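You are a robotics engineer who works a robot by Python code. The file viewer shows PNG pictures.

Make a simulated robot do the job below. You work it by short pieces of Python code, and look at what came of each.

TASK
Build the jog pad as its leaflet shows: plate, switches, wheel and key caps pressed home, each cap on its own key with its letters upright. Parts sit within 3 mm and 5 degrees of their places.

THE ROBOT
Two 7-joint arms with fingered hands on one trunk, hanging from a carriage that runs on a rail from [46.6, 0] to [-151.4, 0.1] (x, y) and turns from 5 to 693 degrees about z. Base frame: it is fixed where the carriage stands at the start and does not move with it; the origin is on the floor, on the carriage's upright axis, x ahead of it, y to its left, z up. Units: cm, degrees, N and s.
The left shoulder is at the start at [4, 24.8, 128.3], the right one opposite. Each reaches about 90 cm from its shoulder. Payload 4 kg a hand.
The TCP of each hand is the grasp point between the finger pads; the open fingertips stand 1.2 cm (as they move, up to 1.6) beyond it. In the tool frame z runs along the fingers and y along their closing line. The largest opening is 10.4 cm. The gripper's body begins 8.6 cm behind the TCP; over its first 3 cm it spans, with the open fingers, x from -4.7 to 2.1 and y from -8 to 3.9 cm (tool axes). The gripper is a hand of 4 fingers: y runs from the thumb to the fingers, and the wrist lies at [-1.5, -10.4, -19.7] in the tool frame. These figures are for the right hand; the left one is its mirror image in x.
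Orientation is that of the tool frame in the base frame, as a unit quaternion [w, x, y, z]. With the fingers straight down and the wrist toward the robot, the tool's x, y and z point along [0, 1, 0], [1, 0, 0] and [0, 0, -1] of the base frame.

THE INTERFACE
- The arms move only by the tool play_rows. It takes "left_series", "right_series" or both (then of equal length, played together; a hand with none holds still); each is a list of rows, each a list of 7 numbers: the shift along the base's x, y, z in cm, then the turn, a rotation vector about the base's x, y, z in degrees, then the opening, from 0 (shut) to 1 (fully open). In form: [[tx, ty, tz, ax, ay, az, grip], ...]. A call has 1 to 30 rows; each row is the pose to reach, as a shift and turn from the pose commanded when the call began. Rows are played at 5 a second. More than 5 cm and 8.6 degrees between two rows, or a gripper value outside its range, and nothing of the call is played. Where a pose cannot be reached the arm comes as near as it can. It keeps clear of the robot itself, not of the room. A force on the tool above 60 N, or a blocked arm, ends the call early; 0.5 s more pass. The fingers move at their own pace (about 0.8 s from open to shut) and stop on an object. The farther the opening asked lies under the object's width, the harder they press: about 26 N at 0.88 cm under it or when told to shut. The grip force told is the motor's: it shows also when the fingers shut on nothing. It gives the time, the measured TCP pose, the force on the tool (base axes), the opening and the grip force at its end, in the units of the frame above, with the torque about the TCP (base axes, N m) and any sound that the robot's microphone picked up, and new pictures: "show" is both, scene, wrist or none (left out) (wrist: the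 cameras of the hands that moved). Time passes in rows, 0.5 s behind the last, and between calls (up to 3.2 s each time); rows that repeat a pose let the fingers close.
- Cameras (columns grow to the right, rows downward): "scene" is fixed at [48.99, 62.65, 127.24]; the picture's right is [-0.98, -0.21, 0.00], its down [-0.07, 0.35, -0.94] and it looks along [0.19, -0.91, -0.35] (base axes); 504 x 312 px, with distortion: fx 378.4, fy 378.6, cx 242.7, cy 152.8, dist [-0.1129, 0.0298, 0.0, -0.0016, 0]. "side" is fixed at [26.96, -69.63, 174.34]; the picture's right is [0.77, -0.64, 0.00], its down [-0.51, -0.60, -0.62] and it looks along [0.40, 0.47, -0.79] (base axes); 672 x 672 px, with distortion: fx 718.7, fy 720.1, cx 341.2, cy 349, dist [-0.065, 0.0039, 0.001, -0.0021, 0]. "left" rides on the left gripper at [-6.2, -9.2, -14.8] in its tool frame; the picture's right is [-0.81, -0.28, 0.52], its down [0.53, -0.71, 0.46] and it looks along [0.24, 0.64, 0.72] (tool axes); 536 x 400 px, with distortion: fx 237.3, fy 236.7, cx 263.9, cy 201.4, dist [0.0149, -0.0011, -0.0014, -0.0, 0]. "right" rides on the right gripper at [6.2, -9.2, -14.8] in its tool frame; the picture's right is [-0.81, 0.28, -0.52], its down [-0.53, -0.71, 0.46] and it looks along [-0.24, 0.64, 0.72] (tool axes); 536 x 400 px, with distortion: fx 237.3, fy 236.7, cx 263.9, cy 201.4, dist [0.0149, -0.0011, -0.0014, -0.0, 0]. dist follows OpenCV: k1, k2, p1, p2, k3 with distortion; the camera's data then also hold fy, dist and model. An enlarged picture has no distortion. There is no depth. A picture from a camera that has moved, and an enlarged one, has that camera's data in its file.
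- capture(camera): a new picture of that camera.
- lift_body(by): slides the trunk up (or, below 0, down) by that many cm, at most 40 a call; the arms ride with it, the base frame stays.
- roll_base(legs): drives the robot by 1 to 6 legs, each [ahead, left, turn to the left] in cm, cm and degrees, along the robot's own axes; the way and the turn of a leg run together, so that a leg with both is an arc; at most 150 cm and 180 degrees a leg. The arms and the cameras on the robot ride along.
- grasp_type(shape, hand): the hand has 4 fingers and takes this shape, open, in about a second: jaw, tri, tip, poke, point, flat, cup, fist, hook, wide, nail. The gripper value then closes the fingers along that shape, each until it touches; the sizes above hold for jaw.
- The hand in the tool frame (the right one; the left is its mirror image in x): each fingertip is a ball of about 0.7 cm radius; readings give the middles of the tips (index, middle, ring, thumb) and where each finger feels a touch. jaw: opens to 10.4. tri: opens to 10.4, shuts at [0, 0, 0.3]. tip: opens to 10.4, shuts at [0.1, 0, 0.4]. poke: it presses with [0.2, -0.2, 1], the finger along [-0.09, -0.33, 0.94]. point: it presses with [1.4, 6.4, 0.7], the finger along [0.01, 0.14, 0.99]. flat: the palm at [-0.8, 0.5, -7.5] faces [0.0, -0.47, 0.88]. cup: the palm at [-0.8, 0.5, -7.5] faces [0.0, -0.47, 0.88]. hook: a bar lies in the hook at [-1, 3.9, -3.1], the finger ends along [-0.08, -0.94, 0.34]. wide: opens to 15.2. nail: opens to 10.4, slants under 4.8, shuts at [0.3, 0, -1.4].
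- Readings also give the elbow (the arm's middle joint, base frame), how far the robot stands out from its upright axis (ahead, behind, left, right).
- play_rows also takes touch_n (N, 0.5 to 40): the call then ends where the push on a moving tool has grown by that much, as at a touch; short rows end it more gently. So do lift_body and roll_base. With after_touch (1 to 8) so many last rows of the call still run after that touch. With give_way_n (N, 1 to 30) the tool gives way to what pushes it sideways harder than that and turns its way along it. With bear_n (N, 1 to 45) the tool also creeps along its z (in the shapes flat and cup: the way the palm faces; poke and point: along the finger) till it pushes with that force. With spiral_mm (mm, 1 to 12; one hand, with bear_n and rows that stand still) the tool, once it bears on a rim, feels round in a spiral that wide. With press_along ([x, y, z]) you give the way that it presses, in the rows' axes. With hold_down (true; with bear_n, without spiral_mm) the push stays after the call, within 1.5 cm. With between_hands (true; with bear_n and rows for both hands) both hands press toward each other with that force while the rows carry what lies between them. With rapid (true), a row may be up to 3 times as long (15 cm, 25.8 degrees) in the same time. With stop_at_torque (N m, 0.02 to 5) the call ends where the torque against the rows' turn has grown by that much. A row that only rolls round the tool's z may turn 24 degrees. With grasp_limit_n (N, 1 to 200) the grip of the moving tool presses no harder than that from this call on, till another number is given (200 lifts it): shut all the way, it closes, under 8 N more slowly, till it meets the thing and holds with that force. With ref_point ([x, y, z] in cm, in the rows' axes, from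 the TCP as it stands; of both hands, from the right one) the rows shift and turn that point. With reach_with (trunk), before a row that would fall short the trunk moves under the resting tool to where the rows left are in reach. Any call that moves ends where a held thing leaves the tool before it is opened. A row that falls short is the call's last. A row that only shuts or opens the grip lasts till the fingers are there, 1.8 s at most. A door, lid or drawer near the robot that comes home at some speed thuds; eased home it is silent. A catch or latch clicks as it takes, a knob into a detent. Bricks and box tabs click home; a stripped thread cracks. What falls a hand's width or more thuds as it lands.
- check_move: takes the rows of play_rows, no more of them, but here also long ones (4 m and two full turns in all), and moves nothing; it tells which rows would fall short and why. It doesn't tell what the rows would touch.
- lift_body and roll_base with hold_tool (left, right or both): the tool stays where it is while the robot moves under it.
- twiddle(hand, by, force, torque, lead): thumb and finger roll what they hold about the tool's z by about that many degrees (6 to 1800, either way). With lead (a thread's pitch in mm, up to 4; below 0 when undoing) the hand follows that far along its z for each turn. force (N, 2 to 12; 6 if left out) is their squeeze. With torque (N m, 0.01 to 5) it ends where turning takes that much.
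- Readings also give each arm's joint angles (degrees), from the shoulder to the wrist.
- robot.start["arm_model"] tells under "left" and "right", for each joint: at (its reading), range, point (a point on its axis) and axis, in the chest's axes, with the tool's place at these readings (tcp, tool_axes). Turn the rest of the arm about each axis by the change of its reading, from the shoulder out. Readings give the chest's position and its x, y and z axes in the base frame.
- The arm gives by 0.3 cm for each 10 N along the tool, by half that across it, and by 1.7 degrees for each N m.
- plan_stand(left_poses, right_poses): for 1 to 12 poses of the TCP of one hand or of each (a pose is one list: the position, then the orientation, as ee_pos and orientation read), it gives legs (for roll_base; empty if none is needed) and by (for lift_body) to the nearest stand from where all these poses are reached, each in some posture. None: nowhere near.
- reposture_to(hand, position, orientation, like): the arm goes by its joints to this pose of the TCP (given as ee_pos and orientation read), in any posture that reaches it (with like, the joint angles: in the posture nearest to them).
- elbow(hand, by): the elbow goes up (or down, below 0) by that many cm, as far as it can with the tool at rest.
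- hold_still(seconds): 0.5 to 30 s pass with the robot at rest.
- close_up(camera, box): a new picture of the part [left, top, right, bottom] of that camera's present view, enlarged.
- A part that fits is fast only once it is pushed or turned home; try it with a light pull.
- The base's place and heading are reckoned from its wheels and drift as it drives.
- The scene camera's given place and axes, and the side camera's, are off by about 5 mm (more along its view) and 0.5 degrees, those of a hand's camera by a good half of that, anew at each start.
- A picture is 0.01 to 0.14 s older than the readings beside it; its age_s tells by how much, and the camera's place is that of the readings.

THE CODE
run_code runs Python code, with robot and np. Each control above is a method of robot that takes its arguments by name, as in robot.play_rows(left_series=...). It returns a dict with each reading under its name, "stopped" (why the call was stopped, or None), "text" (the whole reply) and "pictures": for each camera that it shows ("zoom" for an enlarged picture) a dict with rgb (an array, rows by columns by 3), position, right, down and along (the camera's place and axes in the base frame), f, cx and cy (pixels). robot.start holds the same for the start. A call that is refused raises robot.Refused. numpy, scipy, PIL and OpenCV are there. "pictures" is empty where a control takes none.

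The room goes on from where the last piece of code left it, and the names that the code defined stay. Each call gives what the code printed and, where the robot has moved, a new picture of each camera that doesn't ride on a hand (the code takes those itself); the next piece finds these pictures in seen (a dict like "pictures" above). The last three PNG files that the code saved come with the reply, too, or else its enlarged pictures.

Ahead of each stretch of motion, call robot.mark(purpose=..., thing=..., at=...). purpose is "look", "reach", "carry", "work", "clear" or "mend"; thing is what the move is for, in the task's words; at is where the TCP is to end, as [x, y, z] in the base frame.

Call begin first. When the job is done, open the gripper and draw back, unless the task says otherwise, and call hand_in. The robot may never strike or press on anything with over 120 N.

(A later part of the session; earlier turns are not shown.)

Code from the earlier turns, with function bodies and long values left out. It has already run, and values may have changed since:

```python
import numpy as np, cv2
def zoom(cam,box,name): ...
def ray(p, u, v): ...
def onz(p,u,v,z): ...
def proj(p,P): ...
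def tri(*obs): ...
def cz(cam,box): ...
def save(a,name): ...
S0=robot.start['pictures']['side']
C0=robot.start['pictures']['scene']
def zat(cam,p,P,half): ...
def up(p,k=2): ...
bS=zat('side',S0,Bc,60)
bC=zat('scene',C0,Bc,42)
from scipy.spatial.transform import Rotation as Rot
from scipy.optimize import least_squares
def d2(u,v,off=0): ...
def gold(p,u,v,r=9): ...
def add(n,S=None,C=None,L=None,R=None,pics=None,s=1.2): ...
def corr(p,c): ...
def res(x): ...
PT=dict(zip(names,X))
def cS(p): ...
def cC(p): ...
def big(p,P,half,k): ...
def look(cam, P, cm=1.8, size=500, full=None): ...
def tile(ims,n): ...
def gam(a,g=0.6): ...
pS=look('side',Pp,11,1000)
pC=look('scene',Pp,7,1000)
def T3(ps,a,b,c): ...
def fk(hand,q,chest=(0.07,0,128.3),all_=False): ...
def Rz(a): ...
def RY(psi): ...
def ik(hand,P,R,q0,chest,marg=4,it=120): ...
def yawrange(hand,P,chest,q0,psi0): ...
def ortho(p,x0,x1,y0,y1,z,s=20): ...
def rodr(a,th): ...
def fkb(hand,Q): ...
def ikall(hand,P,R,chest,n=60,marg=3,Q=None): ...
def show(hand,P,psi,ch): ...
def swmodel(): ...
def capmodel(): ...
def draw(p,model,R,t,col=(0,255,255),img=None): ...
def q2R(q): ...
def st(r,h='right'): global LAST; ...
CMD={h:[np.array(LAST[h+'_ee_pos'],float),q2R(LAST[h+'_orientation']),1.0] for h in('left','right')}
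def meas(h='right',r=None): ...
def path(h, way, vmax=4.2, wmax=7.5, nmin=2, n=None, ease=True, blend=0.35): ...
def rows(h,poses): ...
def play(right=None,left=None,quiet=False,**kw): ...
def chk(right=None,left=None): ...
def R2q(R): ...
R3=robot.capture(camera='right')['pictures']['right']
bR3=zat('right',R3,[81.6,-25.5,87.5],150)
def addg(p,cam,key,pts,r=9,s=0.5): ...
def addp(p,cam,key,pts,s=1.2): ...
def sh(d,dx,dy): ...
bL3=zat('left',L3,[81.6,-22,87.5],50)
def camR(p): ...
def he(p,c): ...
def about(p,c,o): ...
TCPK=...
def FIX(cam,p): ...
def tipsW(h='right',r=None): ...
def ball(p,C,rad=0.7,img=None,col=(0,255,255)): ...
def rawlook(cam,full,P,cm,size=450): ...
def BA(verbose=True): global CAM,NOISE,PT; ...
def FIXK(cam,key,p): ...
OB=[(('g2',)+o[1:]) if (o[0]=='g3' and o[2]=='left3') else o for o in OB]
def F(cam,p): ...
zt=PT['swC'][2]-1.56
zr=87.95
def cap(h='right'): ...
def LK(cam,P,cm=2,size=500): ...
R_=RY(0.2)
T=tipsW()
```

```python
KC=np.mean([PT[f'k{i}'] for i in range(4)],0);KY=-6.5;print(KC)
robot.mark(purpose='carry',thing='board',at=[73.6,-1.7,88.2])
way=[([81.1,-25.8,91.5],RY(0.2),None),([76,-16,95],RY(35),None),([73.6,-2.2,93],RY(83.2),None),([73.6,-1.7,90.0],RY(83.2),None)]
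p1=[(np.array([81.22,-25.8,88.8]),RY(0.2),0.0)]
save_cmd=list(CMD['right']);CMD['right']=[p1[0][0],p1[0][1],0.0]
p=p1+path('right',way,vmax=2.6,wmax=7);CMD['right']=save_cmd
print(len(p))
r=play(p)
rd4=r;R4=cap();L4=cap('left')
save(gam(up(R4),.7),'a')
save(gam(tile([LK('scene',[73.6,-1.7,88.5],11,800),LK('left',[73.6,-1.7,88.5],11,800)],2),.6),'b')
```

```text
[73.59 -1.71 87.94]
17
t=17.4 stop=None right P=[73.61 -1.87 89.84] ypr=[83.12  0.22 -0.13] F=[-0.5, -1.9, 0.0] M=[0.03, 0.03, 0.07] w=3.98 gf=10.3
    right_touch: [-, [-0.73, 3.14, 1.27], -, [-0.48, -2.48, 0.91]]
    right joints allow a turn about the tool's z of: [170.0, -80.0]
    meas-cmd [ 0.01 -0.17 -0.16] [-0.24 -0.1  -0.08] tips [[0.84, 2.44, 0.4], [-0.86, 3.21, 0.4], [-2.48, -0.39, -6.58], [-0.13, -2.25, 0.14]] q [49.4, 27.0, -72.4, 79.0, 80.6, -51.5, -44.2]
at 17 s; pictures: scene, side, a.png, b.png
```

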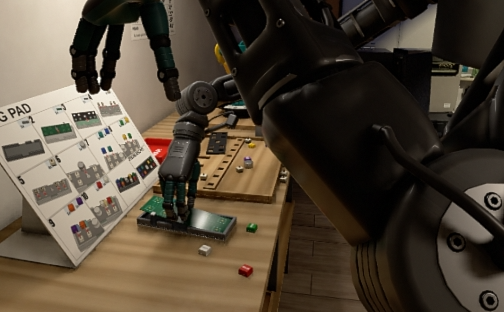

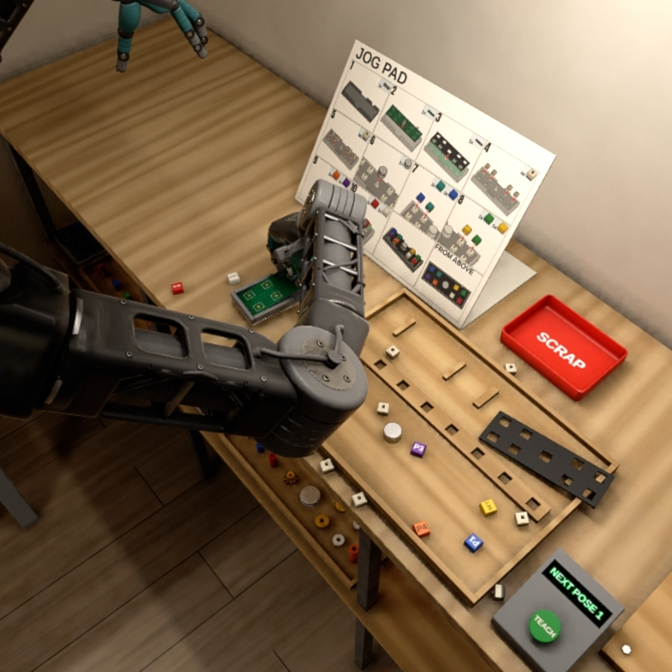

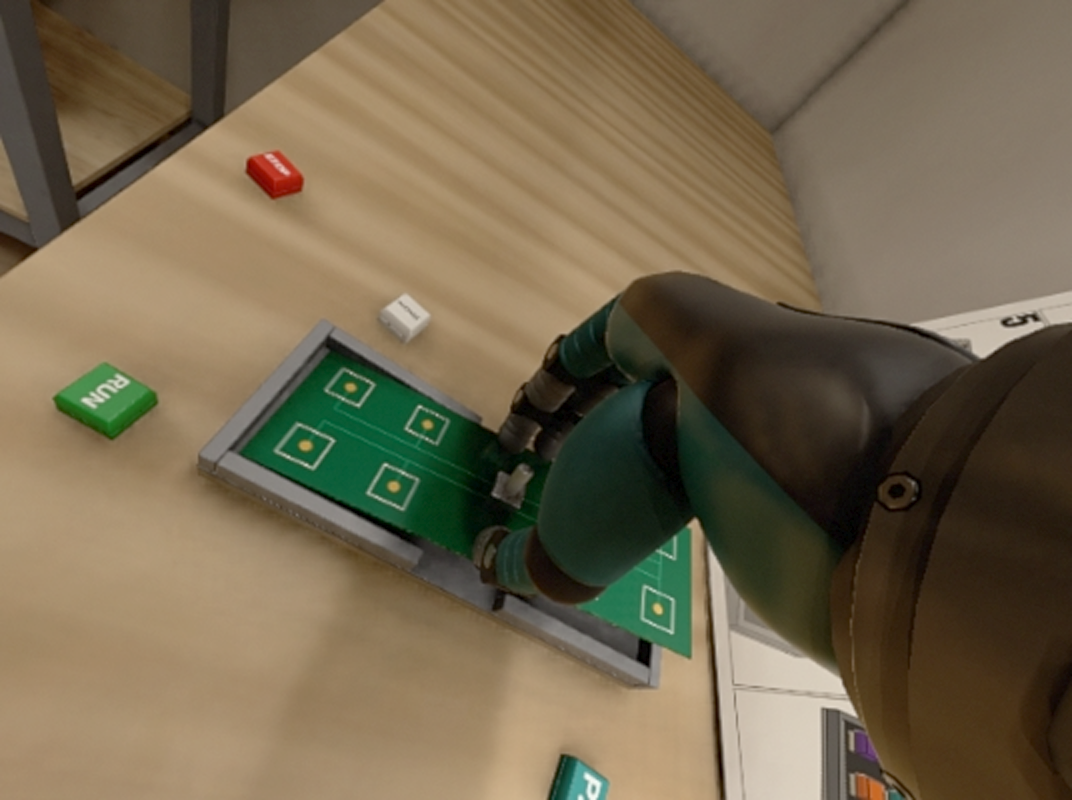

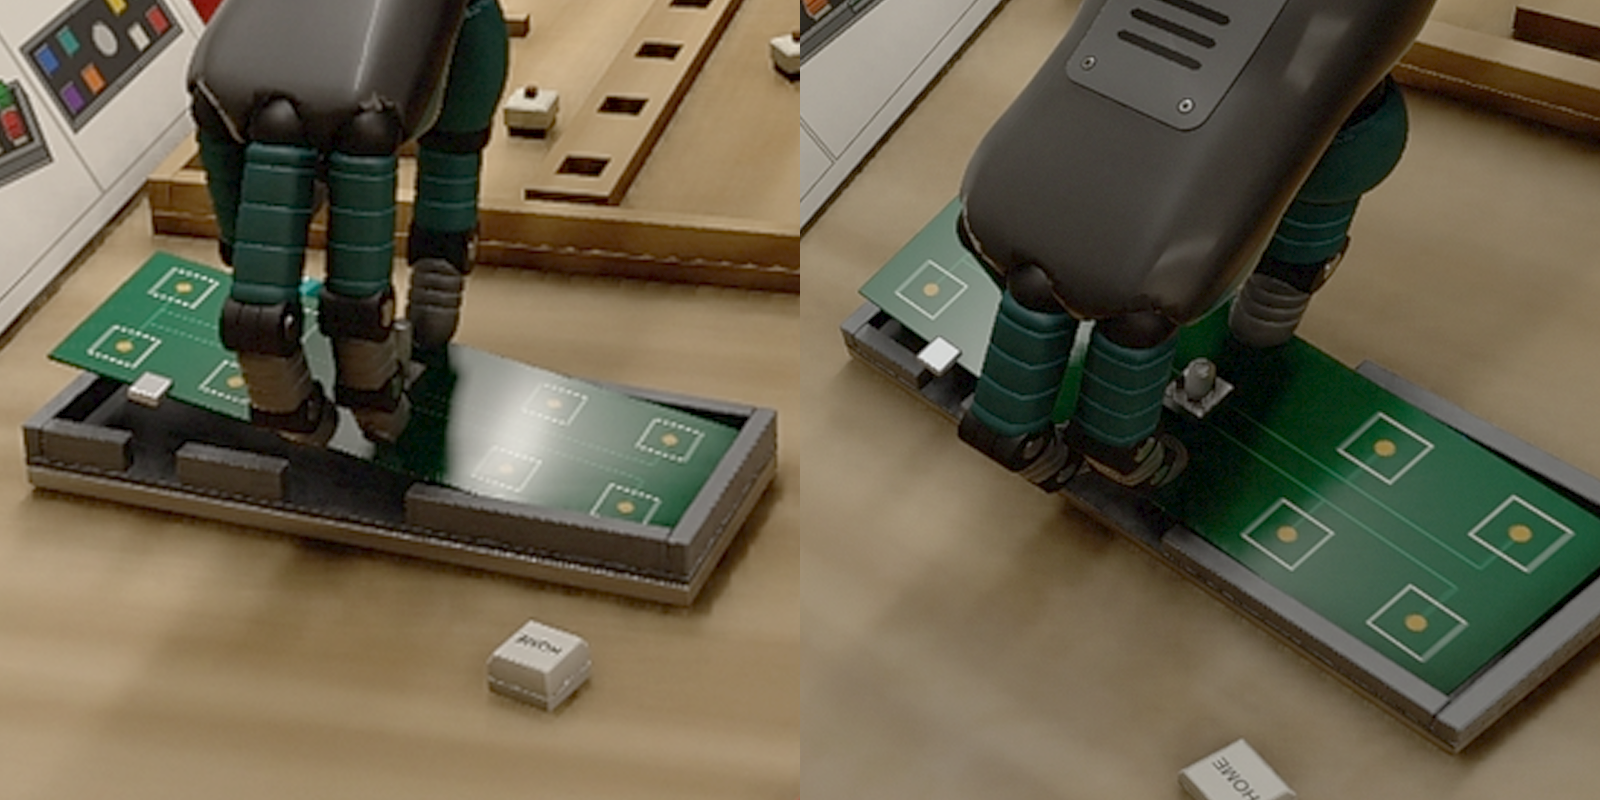

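```python
vC=LK('scene',[73.6,-1.7,88.5],11,800);vL=LK('left',[73.6,-1.7,88.5],11,800);vR=FIX('right',R4)
PADS=np.array([[-7.38,1.59,0],[-3.99,1.59,0],[3.99,1.59,0],[7.38,1.59,0],[-7.38,-1.59,0],[-3.99,-1.59,0],[3.99,-1.59,0],[7.38,-1.59,0]])
def posefit(obs,x0):
    def res(x):
        R=Rot.from_euler('ZYX',x[3:],degrees=True).as_matrix()
        return np.concatenate([proj(p,R@np.array(X)+x[:3])[0]-uv for p,X,uv in obs])
    s=least_squares(res,x0);return s.x,np.round(s.fun.reshape(-1,2),1)
obs=[(vC,PADS[i],uv) for i,uv in{0:(626,507),1:(507,468),4:(669,440),5:(554,403),3:(124,346),7:(183,287)}.items()]
obs+=[(vL,PADS[i],(u-800,v)) for i,(u,v) in{0:(1416,622),1:(1288,534),4:(1520,533),5:(1385,448),3:(931,289)}.items()]
obs+=[(vR,PADS[i],gold(vR,*d2(*uv),4)) for i,uv in{0:(350,386),1:(428,424),4:(305,446),5:(393,486),7:(657,608)}.items()]
xb,e=posefit(obs,[73.6,-1.7,88.5,-6,0,0]);print(xb,e.tolist())
Rb=Rot.from_euler('ZYX',xb[3:],degrees=True).as_matrix()
BCN=np.array([[-9,2.88,0],[9,2.88,0],[9,-2.88,0],[-9,-2.88,0]])
print('corners in case frame',(BCN@Rb.T+xb[:3]-[KC[0],KC[1],0])@Rz(KY))
print('tips in case frame',(tipsW()-[KC[0],KC[1],0])@Rz(KY))
save(gam(tile([LK('scene',[65.5,-1,87.7],4.5,700),LK('left',[65.5,-1,87.7],4.5,700),LK('right',[65.5,-1,87.7],4.5,700),LK('side',[65.5,-1,87.7],4.5,700)],2),.55),'a')
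save(gam(tile([LK('scene',[74,0,88.7],4,700),LK('scene',[81,-1,88.7],4,700)],2),.45),'b')
```

```text
[73.67 -1.55 88.8  -6.39 -9.13 -4.  ] [[0.5, 0.3], [0.1, 0.9], [1.4, 0.2], [0.8, 0.8], [-0.0, -0.3], [0.5, -0.0], [-0.8, -1.3], [-1.3, -1.4], [-1.2, -1.4], [-1.1, -1.3], [-0.0, -0.0], [-2.1, -1.4], [-2.0, -1.4], [-2.5, -1.5], [-2.4, -1.6], [-1.8, -1.8]]
corners in case frame [[-8.8   3.02 87.17]
 [ 8.97  3.05 90.03]
 [ 8.92 -2.69 90.43]
 [-8.85 -2.73 87.57]]
tips in case frame [[-0.78  2.28 89.43]
 [ 0.92  3.04 89.43]
 [ 2.5  -0.54 96.43]
 [ 0.15 -2.41 89.71]]
at 17 s; pictures: a.png, b.png
```

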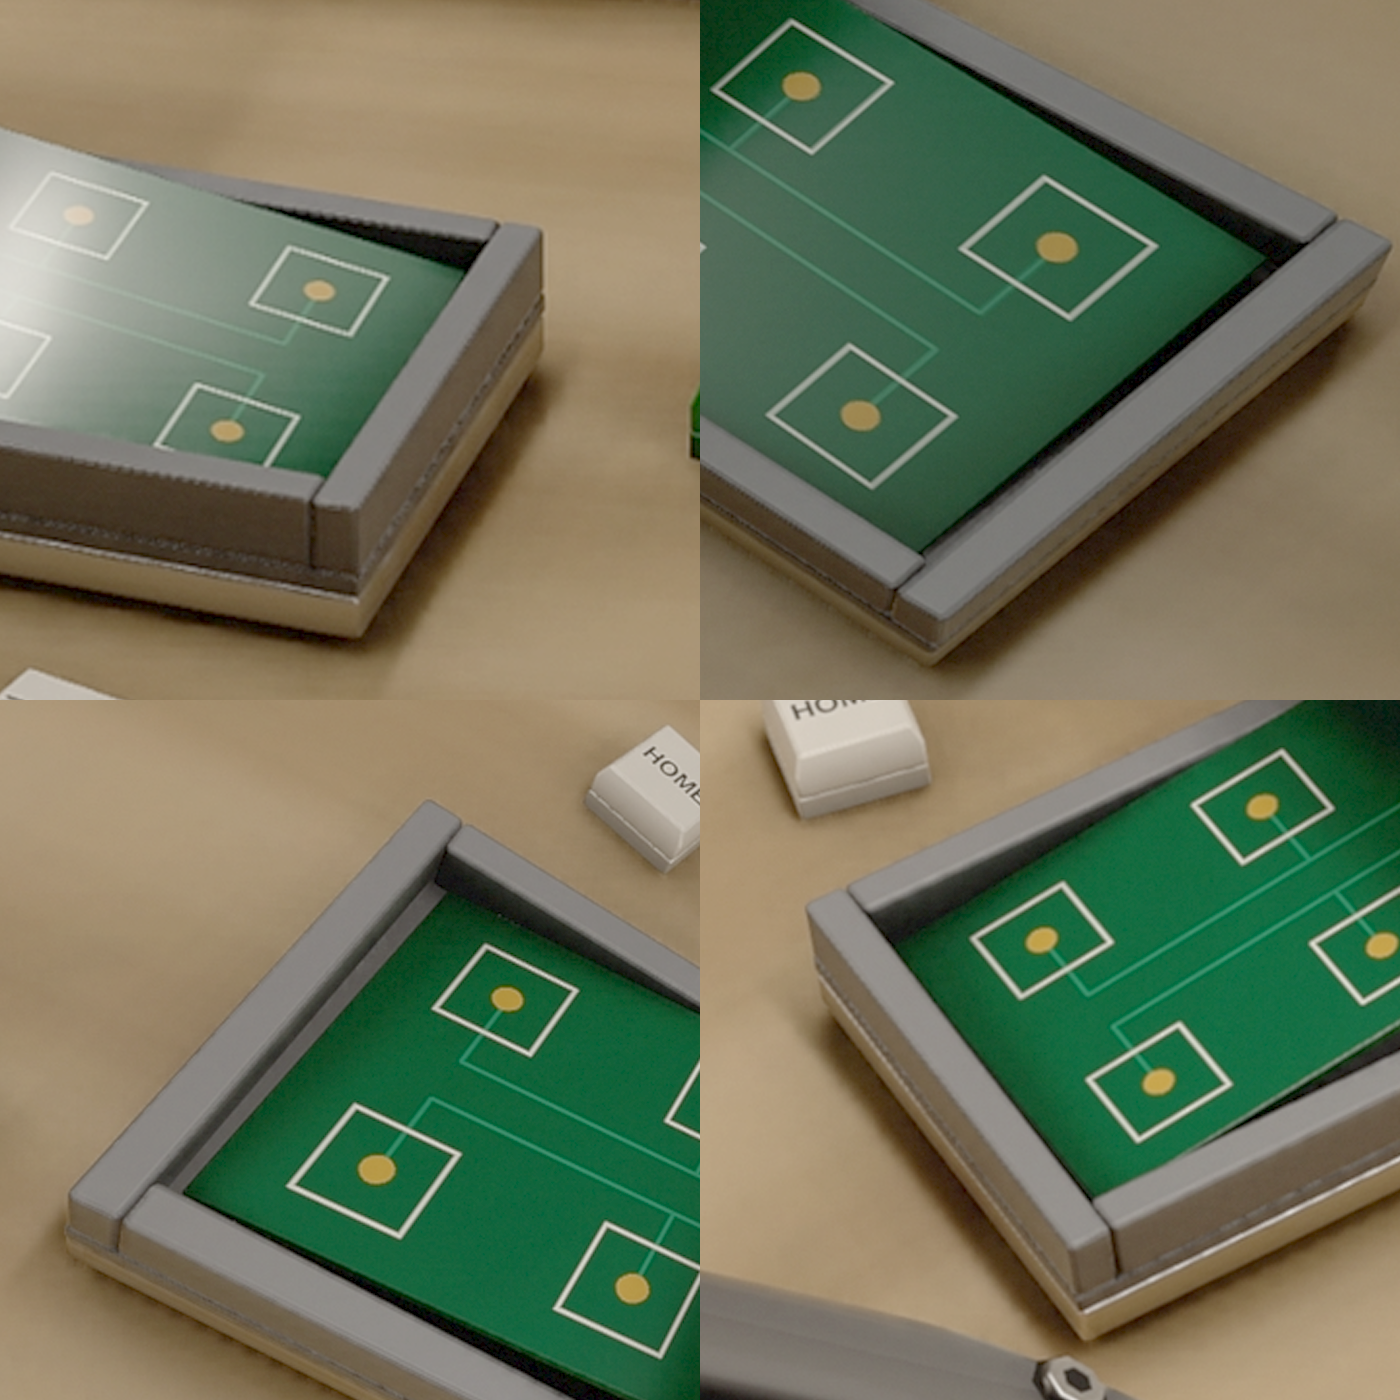

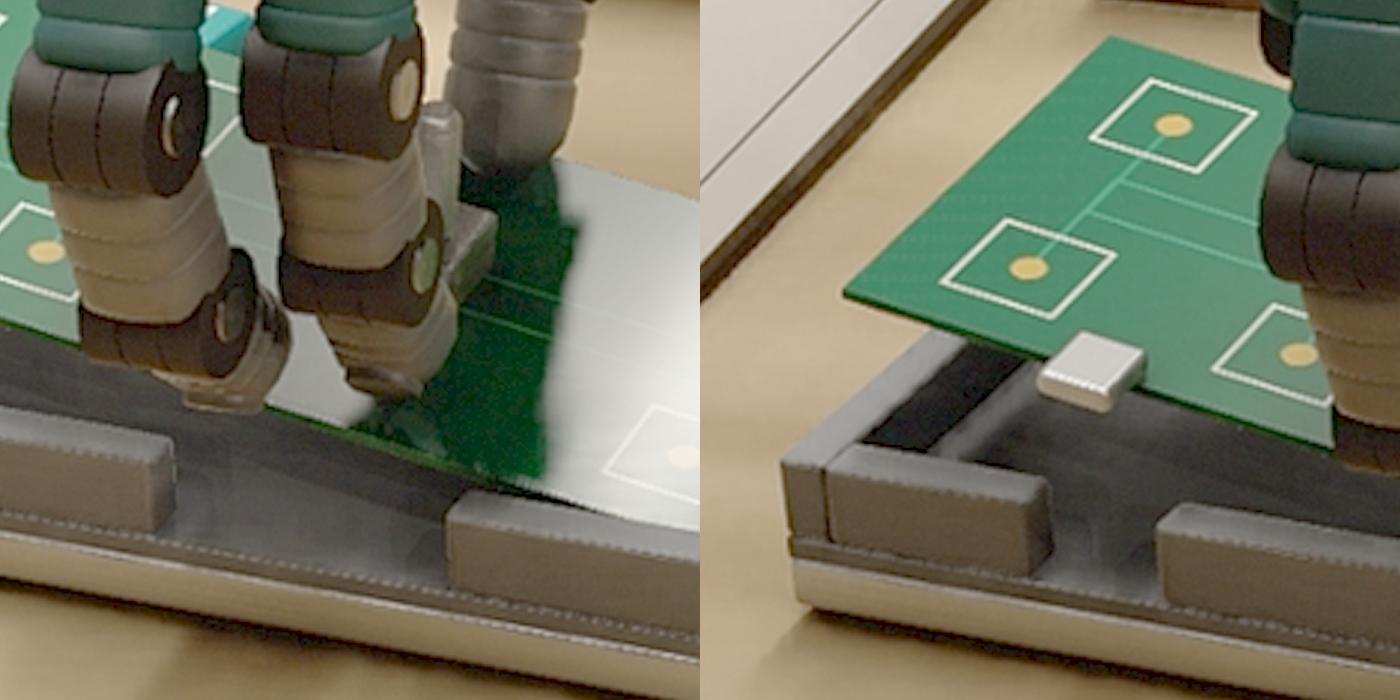

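```python
P0=CMD['right'][0].copy()
d=Rz(KY)@np.array([-0.06,-0.13,0])
r=play(path('right',[(P0+d+[0,0,-0.5],None,None),(P0+d+[0,0,-1.35],None,None)],vmax=0.35),touch_n=3)
save(gam(tile([LK('scene',[73.6,-1.7,88],11,800),LK('left',[73.6,-1.7,88],11,800),LK('scene',[74,0,88],4,800),LK('right',[71,-1.7,88],9,800)],2),.55)[:, :],'a')
```

```text
t=19.3 stop=stopped in row 6 (right hand): the force on the tool changed by as much as was asked; the commanded pose now lies on the row's line, as far along as the tool got right P=[73.46 -2.05 88.78] ypr=[83.12  0.46 -0.03] F=[-0.1, -3.4, -0.5] M=[-0.05, 0.02, 0.01] w=3.58 gf=9.3
    right_touch: [-, -, -, [-0.31, -2.36, 1.0]]
    right joints allow a turn about the tool's z of: [180.0, -80.0]
    stopped in row 6 (right hand): the force on the tool changed by as much as was asked; the commanded pose now lies on the row's line, as far along as the tool got
    meas-cmd [-0.07 -0.23  0.13] [-0.46  0.03 -0.08] tips [[0.83, 2.48, 0.25], [-0.86, 2.54, 0.35], [-2.48, -0.39, -6.58], [0.06, -2.07, 0.26]] q [48.4, 26.7, -72.5, 77.7, 80.5, -50.7, -45.4]
at 20 s; pictures: scene, side, a.png
```

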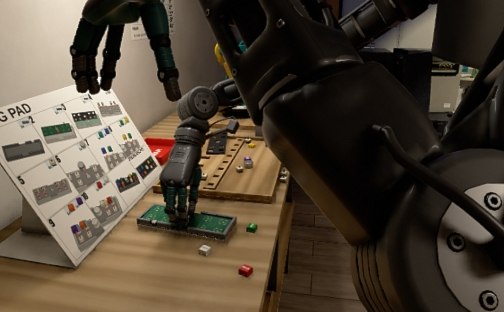

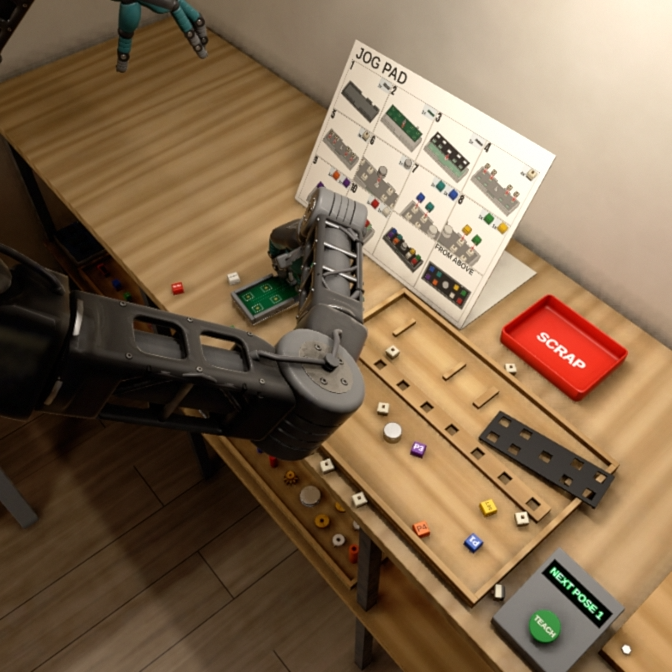

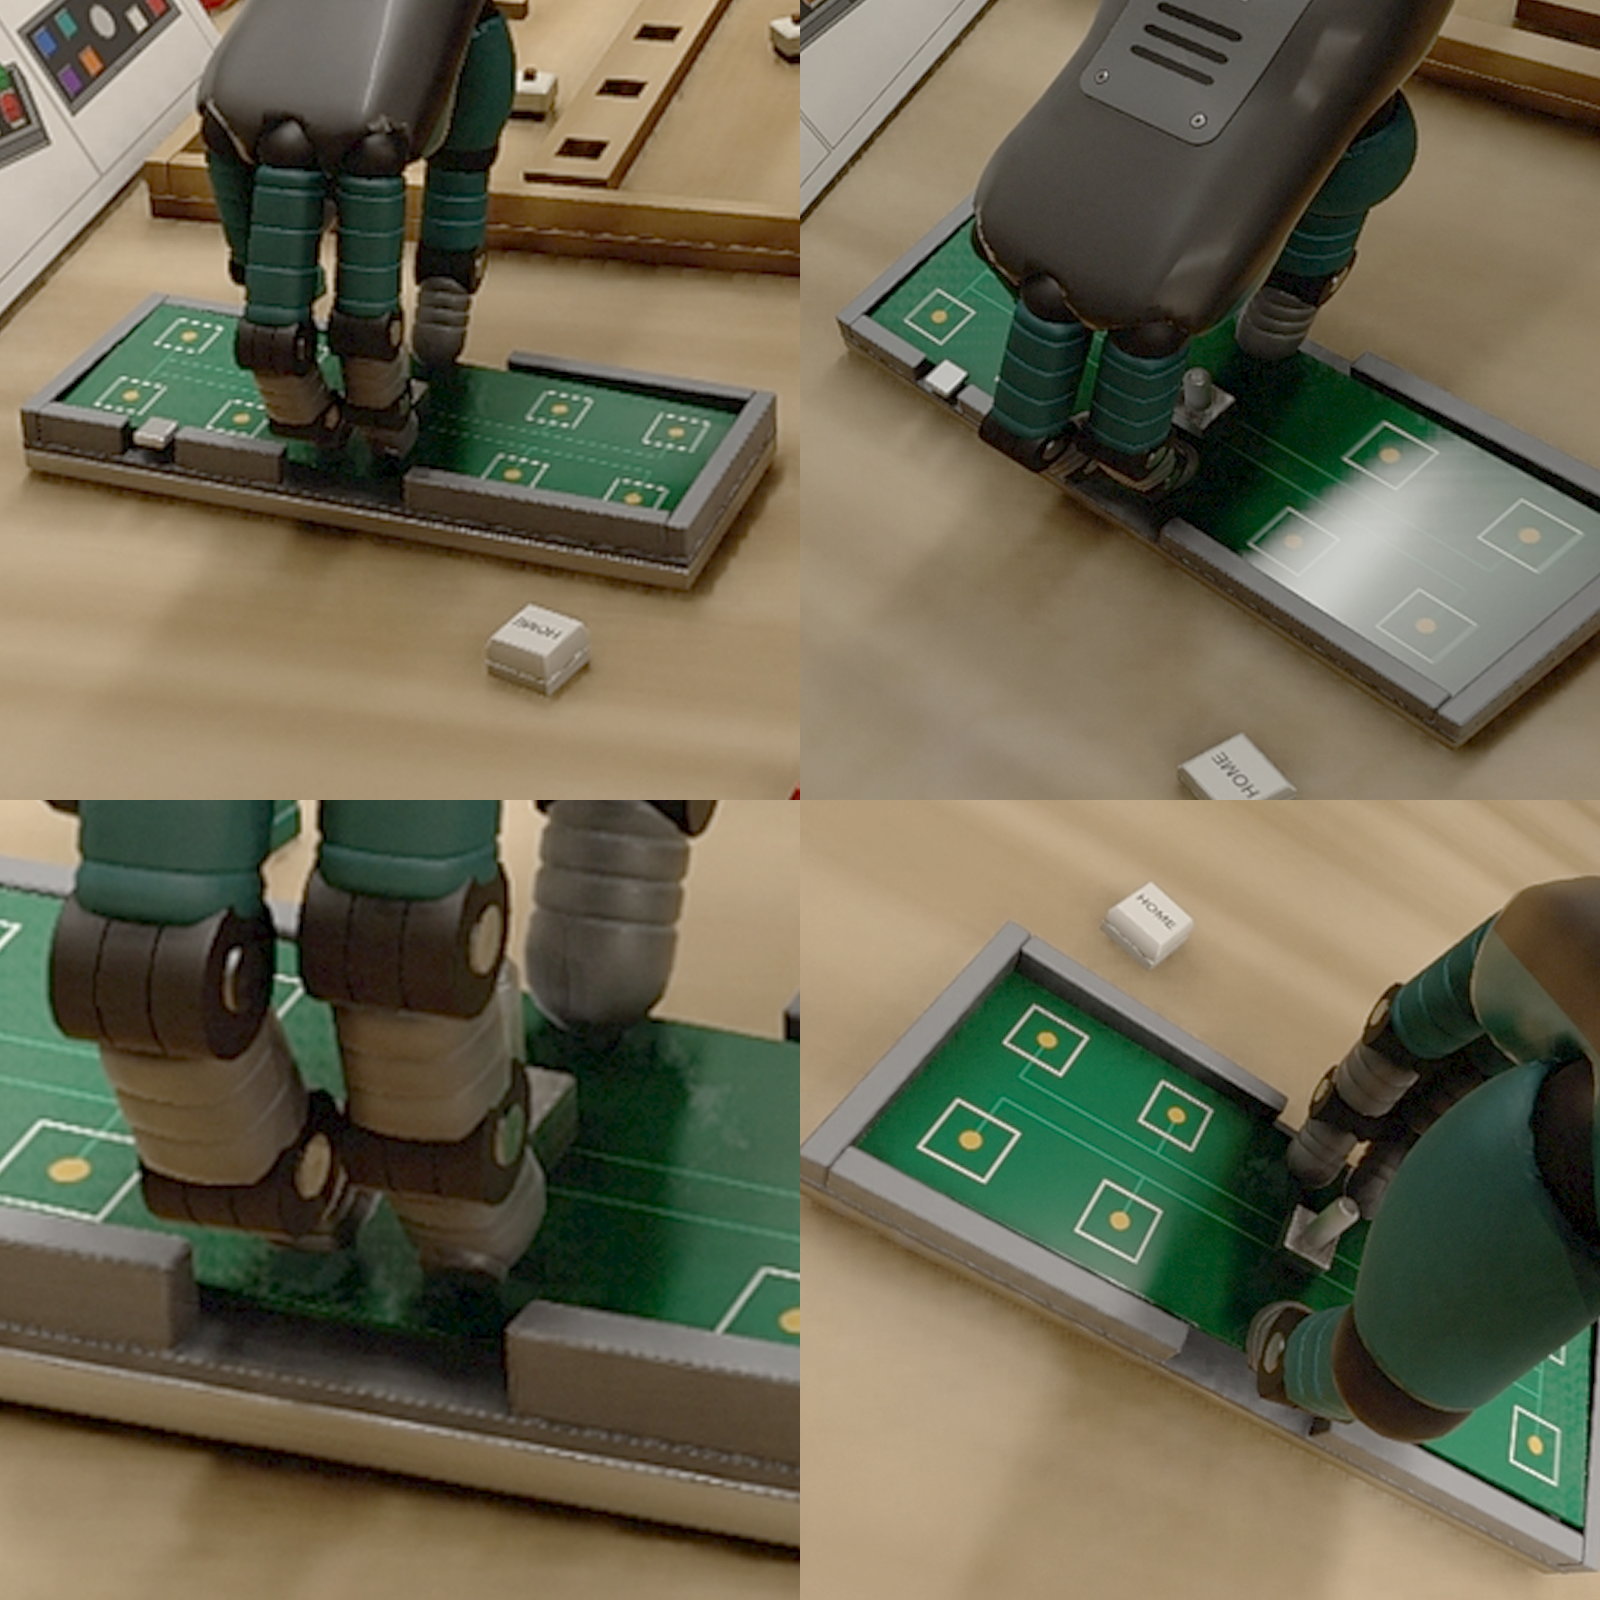

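```python
robot.mark(purpose='clear',thing='board',at=[73.5,-2.2,93])
P0,R_,_=CMD['right']
r=play([(P0,R_,0.5),(P0+[0,0,0.1],R_,0.6),(P0+[0,0,0.9],R_,0.66),(P0+[0,-0.2,2.6],R_,0.68),(P0+[0,-0.5,4.2],R_,0.68)])
rd5=r;R5=cap()
r5=rawlook('right',R5,np.array([71.5,-1.7,87.3]),9,800);s5=rawlook('scene',C0,np.array([73.6,-1.7,87.3]),11,800);l5=rawlook('left',cap('left'),np.array([73.6,-1.7,87.3]),11,800);d5=rawlook('side',S0,np.array([70,-1.7,87.3]),9,800)
save(gam(tile([s5,l5,r5,d5],2),.6),'a')
```

```text
t=23.1 stop=None right P=[73.67 -2.45 92.95] ypr=[83.12  0.34 -0.02] F=[0.8, 1.0, -0.6] M=[0.01, 0.03, -0.02] w=6.93 gf=0.0
    right joints allow a turn about the tool's z of: [150.0, -130.0]
    meas-cmd [ 0.21  0.1  -0.03] [ 0.11 -0.01 -0.  ] tips [[0.91, 4.21, 0.41], [-0.89, 4.28, 0.37], [-2.53, -0.73, -5.44], [0.06, -4.34, 0.33]] q [50.7, 29.5, -71.0, 83.7, 80.3, -54.1, -41.2]
at 23 s; pictures: scene, side, a.png
```

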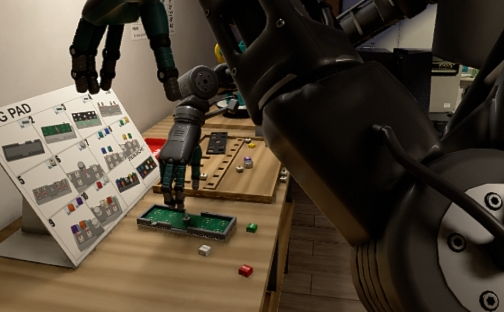

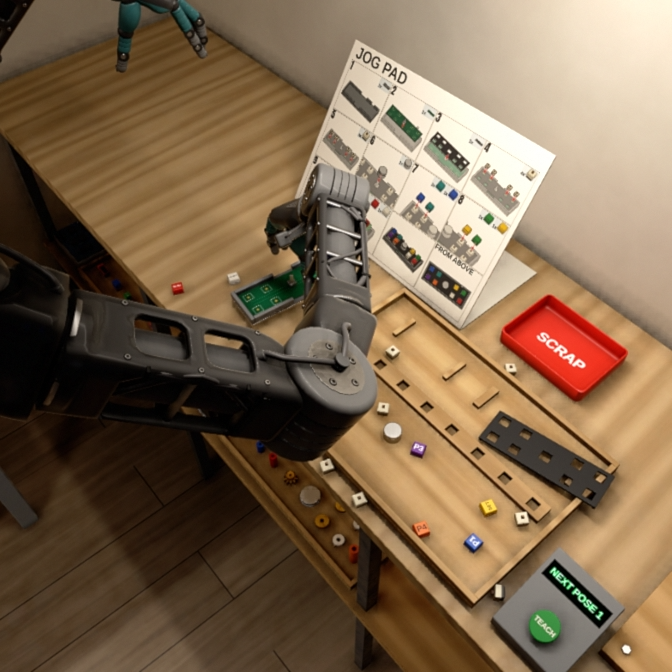

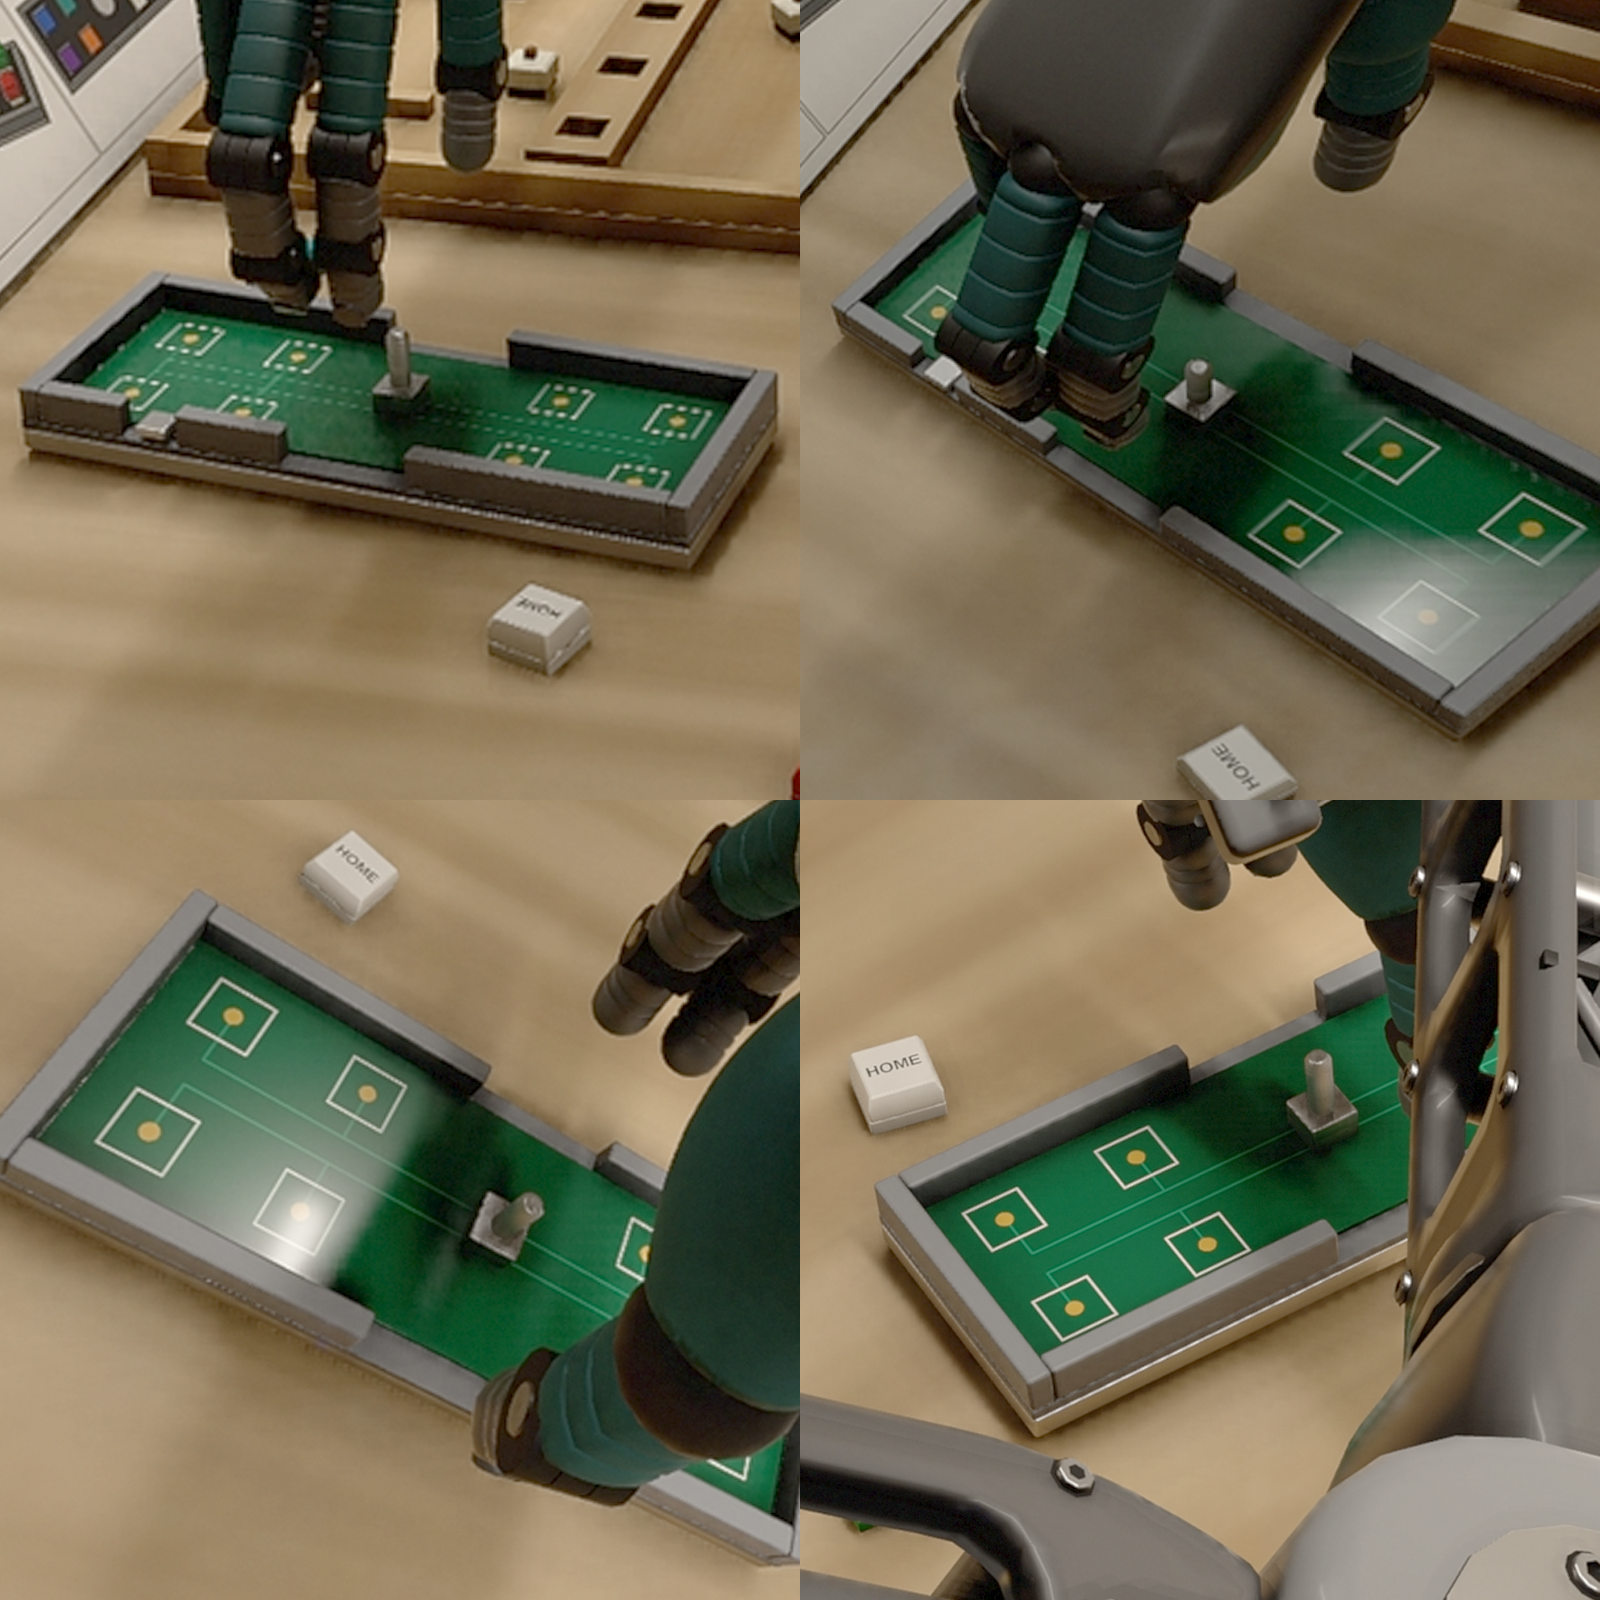

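```python
TCPK['right5']=meas('right',rd5)[0];TCPK['left5']=meas('left',rd5)[0]
def addh(p,cam,key,pts,dx,dy,s):
    for i,(u,v) in pts.items(): OB.append((f'h{i}',cam,key,p,*gold(p,u-dx,v-dy,14),s))
addh(s5,'scene','scene',{4:(678,421),5:(562,401),6:(298,356),7:(191,338)},0,0,.7)
addh(l5,'left','left5',{4:(1532,529),5:(1391,450),1:(1294,534)},800,0,.7)
addh(r5,'right','right5',{0:(233,1016),1:(367,1093),4:(149,1131)},0,800,.7)
addh(d5,'side','side',{0:(1004,1219),1:(1136,1157),4:(1074,1308),5:(1207,1244)},800,800,.7)
for n,a in{'sh5':[(398,333),(1198,369),(532,1202),(1318,1056)],'m0':[(688,510),(1460,715),(197,888),(875,1186)],'m1':[(18,389),(830,301),None,None],'m3':[(778,375),None,None,(1031,1389)]}.items():
    for (c,k,p,dx,dy),uv in zip([('scene','scene',s5,0,0),('left','left5',l5,800,0),('right','right5',r5,0,800),('side','side',d5,800,800)],a):
        if uv: OB.append((n,c,k,p,uv[0]-dx,uv[1]-dy,2.0))
OB=[o for o in OB if o[0] not in('h6','h7')]
# the left camera has not moved: same key noise is fine
BA()
vs=[(FIX('scene',s5),{4:(678,421),5:(562,401),6:(298,356),7:(191,338)},0,0),(FIXK('left','left5',l5),{4:(1532,529),5:(1391,450),1:(1294,534),3:(938,312)},800,0),(FIX('side',d5),{0:(1004,1219),1:(1136,1157),4:(1074,1308),5:(1207,1244)},800,800),(FIXK('right','right5',r5),{0:(233,1016),1:(367,1093),4:(149,1131)},0,800)]
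xb,e=posefit([(p,PADS[i],gold(p,u-dx,v-dy,14)) for p,d,dx,dy in vs for i,(u,v) in d.items()],[73.6,-1.7,87.2,-6,0,0]);print('board',xb,np.abs(e).max())
pS2=FIX('side',rawlook('side',S0,np.array([80,-50,88.]),11,1000));save(gam(pS2['rgb']),'a')
```

```text
[[ 0.43  0.3  -0.44  0.3   0.13 -0.34]
 [ 0.32 -0.46 -0.34 -0.43 -0.17 -0.84]
 [-0.14 -0.06 -0.27  0.13  0.26  0.08]
 [ 0.37  0.25  0.3   0.01 -0.02  0.13]] G [-0.03 -0.02  0.   -0.   -0.   -0.01] rms 0.42515427298480873 2.656297845340241
left0 [-0.    0.02  0.02 -0.02 -0.05  0.02]
left1 [-0.02 -0.01  0.01 -0.01  0.03 -0.01]
left3 [ 0.   -0.   -0.02  0.05  0.03 -0.06]
left5 [ 0.01 -0.01 -0.   -0.03 -0.01  0.02]
right0 [-0.   -0.02  0.   -0.03 -0.   -0.02]
right1 [-0.02  0.01  0.03  0.04  0.02 -0.  ]
right2 [ 0.01 -0.01 -0.02 -0.01 -0.    0.01]
right3 [ 0.05  0.04  0.01  0.02 -0.03  0.01]
right5 [-0.04 -0.01 -0.01 -0.01  0.01  0.  ]
bc0 [ 84.15 -16.89  87.72] 
bc1 [ 84.15 -34.81  87.7 ] 
bc2 [ 78.42 -34.79  87.75] 
bc3 [ 78.41 -16.9   87.75] 
g0 [ 82.88 -18.46  87.77] 
g1 [ 82.87 -21.85  87.77] 
g2 [ 82.86 -29.83  87.77] 
g3 [ 82.86 -33.22  87.77] 
g4 [ 79.7  -18.46  87.77] 
g5 [ 79.7  -21.85  87.77] 
g6 [ 79.68 -29.82  87.77] 
g7 [ 79.68 -33.21  87.77] 
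h0 [66.48  0.87 87.18] 
h1 [69.85  0.47 87.17] 
h4 [66.11 -2.29 87.18] 
h5 [69.48 -2.69 87.19] 
k0 [64.58  2.94 87.96] 
k1 [83.55  0.74 87.96] 
k2 [82.75 -6.26 87.96] 
k3 [63.77 -4.07 87.96] 
m0 [64.55  2.98 87.92] 
m1 [83.73  0.65 87.9 ] 
m3 [63.72 -4.08 87.84] 
sh5 [73.62 -1.54 89.47] 
shaft [ 81.27 -25.85  90.09] 
swA [ 76.37 -22.95  88.43] 
swB [ 68.36 -29.63  88.42] 
swC [ 56.29 -27.3   87.52] 
swD [ 56.58 -31.11  87.51] 
swE [ 56.67 -37.81  87.51] 
swF [ 88.26 -36.46  87.51] 
tip3_0 [ 85.5  -24.58  91.05] [0.13 0.06 0.01]
tip3_1 [ 85.35 -26.29  91.06] [ 0.07  0.08 -0.  ]
tip3_3 [ 77.74 -25.41  91.12] [-0.01  0.01  0.01]
wheel [ 66.67 -33.44  88.37] 
board [73.63 -1.57 87.19 -6.62 -0.13  0.03] 1.0
at 23 s; pictures: a.png
```

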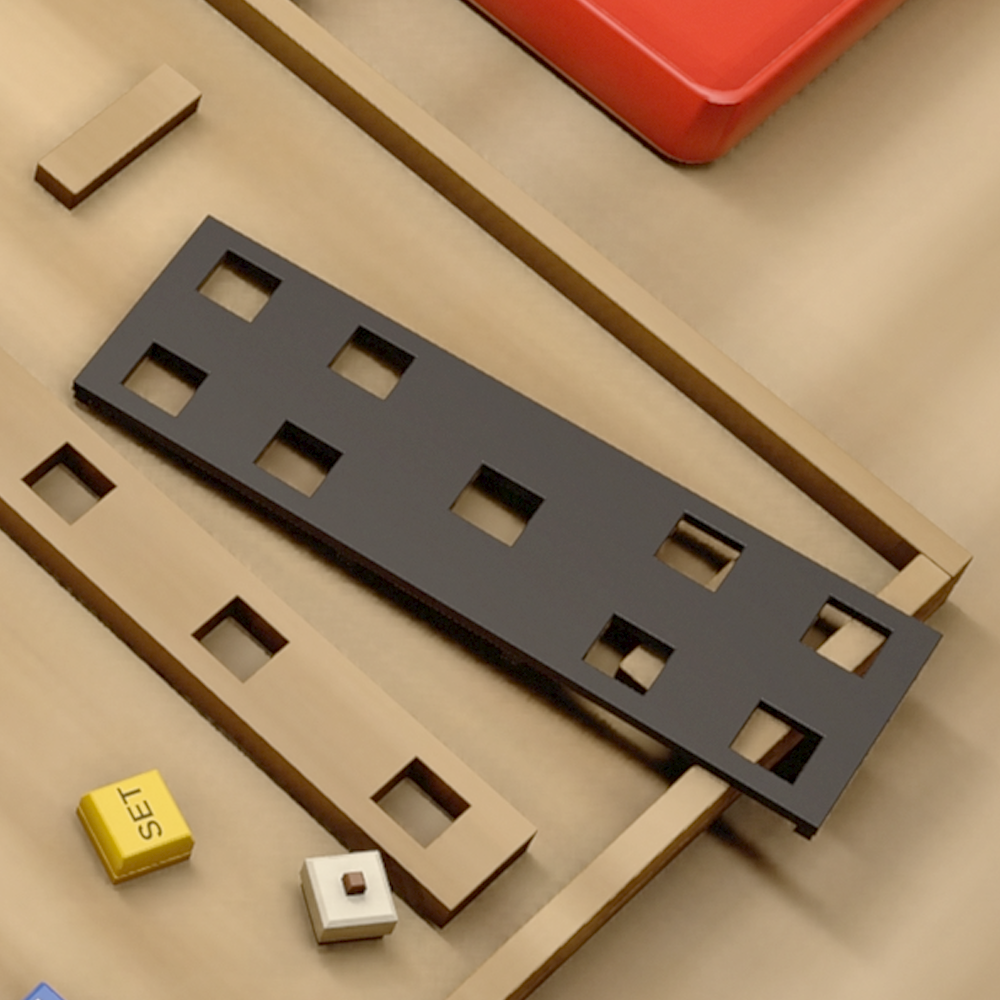

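```python
def refix(cam,p):
    b=FIX(cam,{'side':S0,'scene':C0}[cam]);q=dict(p)
    for k in('position','right','down','along'):q[k]=b[k]
    return q
PCN=np.array([[-9,2.88,0],[9,2.88,0],[9,-2.88,0],[-9,-2.88,0]])
a,b=refix('side',pS),refix('scene',pC)
obs=[(a,PCN[i],uv) for i,uv in enumerate([(217,211),(948,628),(826,819),(82,377)])]+[(b,PCN[i],uv) for i,uv in enumerate([(220,768),(341,297),(727,296),(662,769)])]
xp,e=posefit(obs,[80,-50,88,-79,-3,0]);print(xp,np.abs(e).max())
def E2R(x): return Rot.from_euler('ZYX',x[3:6],degrees=True).as_matrix()
Rp=E2R(xp)
print('thickness', [ (proj(b,Rp@np.array([-9,-2.88,-t])+xp[:3])[0].round(0),t) for t in(.2,.3,.4,.5,.6)])
Rrel=np.array([[-1,0,0],[0,1,0],[0,0,-1.]])  # tool axes in the part's frame
pit=Rot.from_euler('x',-0.7,degrees=True).as_matrix()
Rg=Rp@Rrel@pit
print('thumb / finger z',(Rg@np.array([0,-3.4,.29]))[2],(Rg@np.array([0,3.4,.4]))[2])
Pg=xp[:3]+Rp@np.array([0,0,-0.15])-Rg@np.array([0,0,0.35]);print(Pg)
robot.mark(purpose='reach',thing='plate',at=[float(v) for v in Pg])
r=play(path('right',[([76,-25,95],RY(47),0.68),(Pg+[0,1.5,5],Rg,0.68),(Pg+[0,0,1.8],Rg,0.68)]))
T=tipsW();print(T)
save(gam(tile([LK('right',xp[:3]+[0,3,0],8,800),LK('scene',xp[:3],6,800),LK('side',xp[:3],10,800),LK('left',xp[:3],8,800)],2),.55),'a')
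```

```text
[ 79.81 -50.01  88.02 -79.38  -2.85  -0.22] 4.6
thickness [(array([663., 783.]), 0.2), (array([663., 790.]), 0.3), (array([663., 797.]), 0.4), (array([663., 804.]), 0.5), (array([663., 811.]), 0.6)]
thumb / finger z -0.31824201140290637 -0.37087749434358835
[ 79.81 -50.    88.22]
t=26.4 stop=None right P=[ 80.01 -49.88  90.04] ypr=[11.05 -0.78 -2.92] F=[0.1, 0.2, 0.8] M=[0.0, -0.02, 0.0] w=6.93 gf=0.1
    right joints allow a turn about the tool's z of: [0.0, 0.0]
    meas-cmd [0.2  0.12 0.02] [-0.01 -0.3   0.41] tips [[0.91, 4.21, 0.41], [-0.89, 4.28, 0.37], [-2.53, -0.73, -5.44], [0.06, -4.34, 0.33]] q [37.7, 64.6, -59.7, 73.1, 76.5, -28.9, -6.8]
[[ 83.98 -48.2   89.64]
 [ 84.39 -49.95  89.77]
 [ 79.65 -52.24  95.59]
 [ 75.75 -50.67  89.65]]
at 26 s; pictures: scene, side, a.png
```

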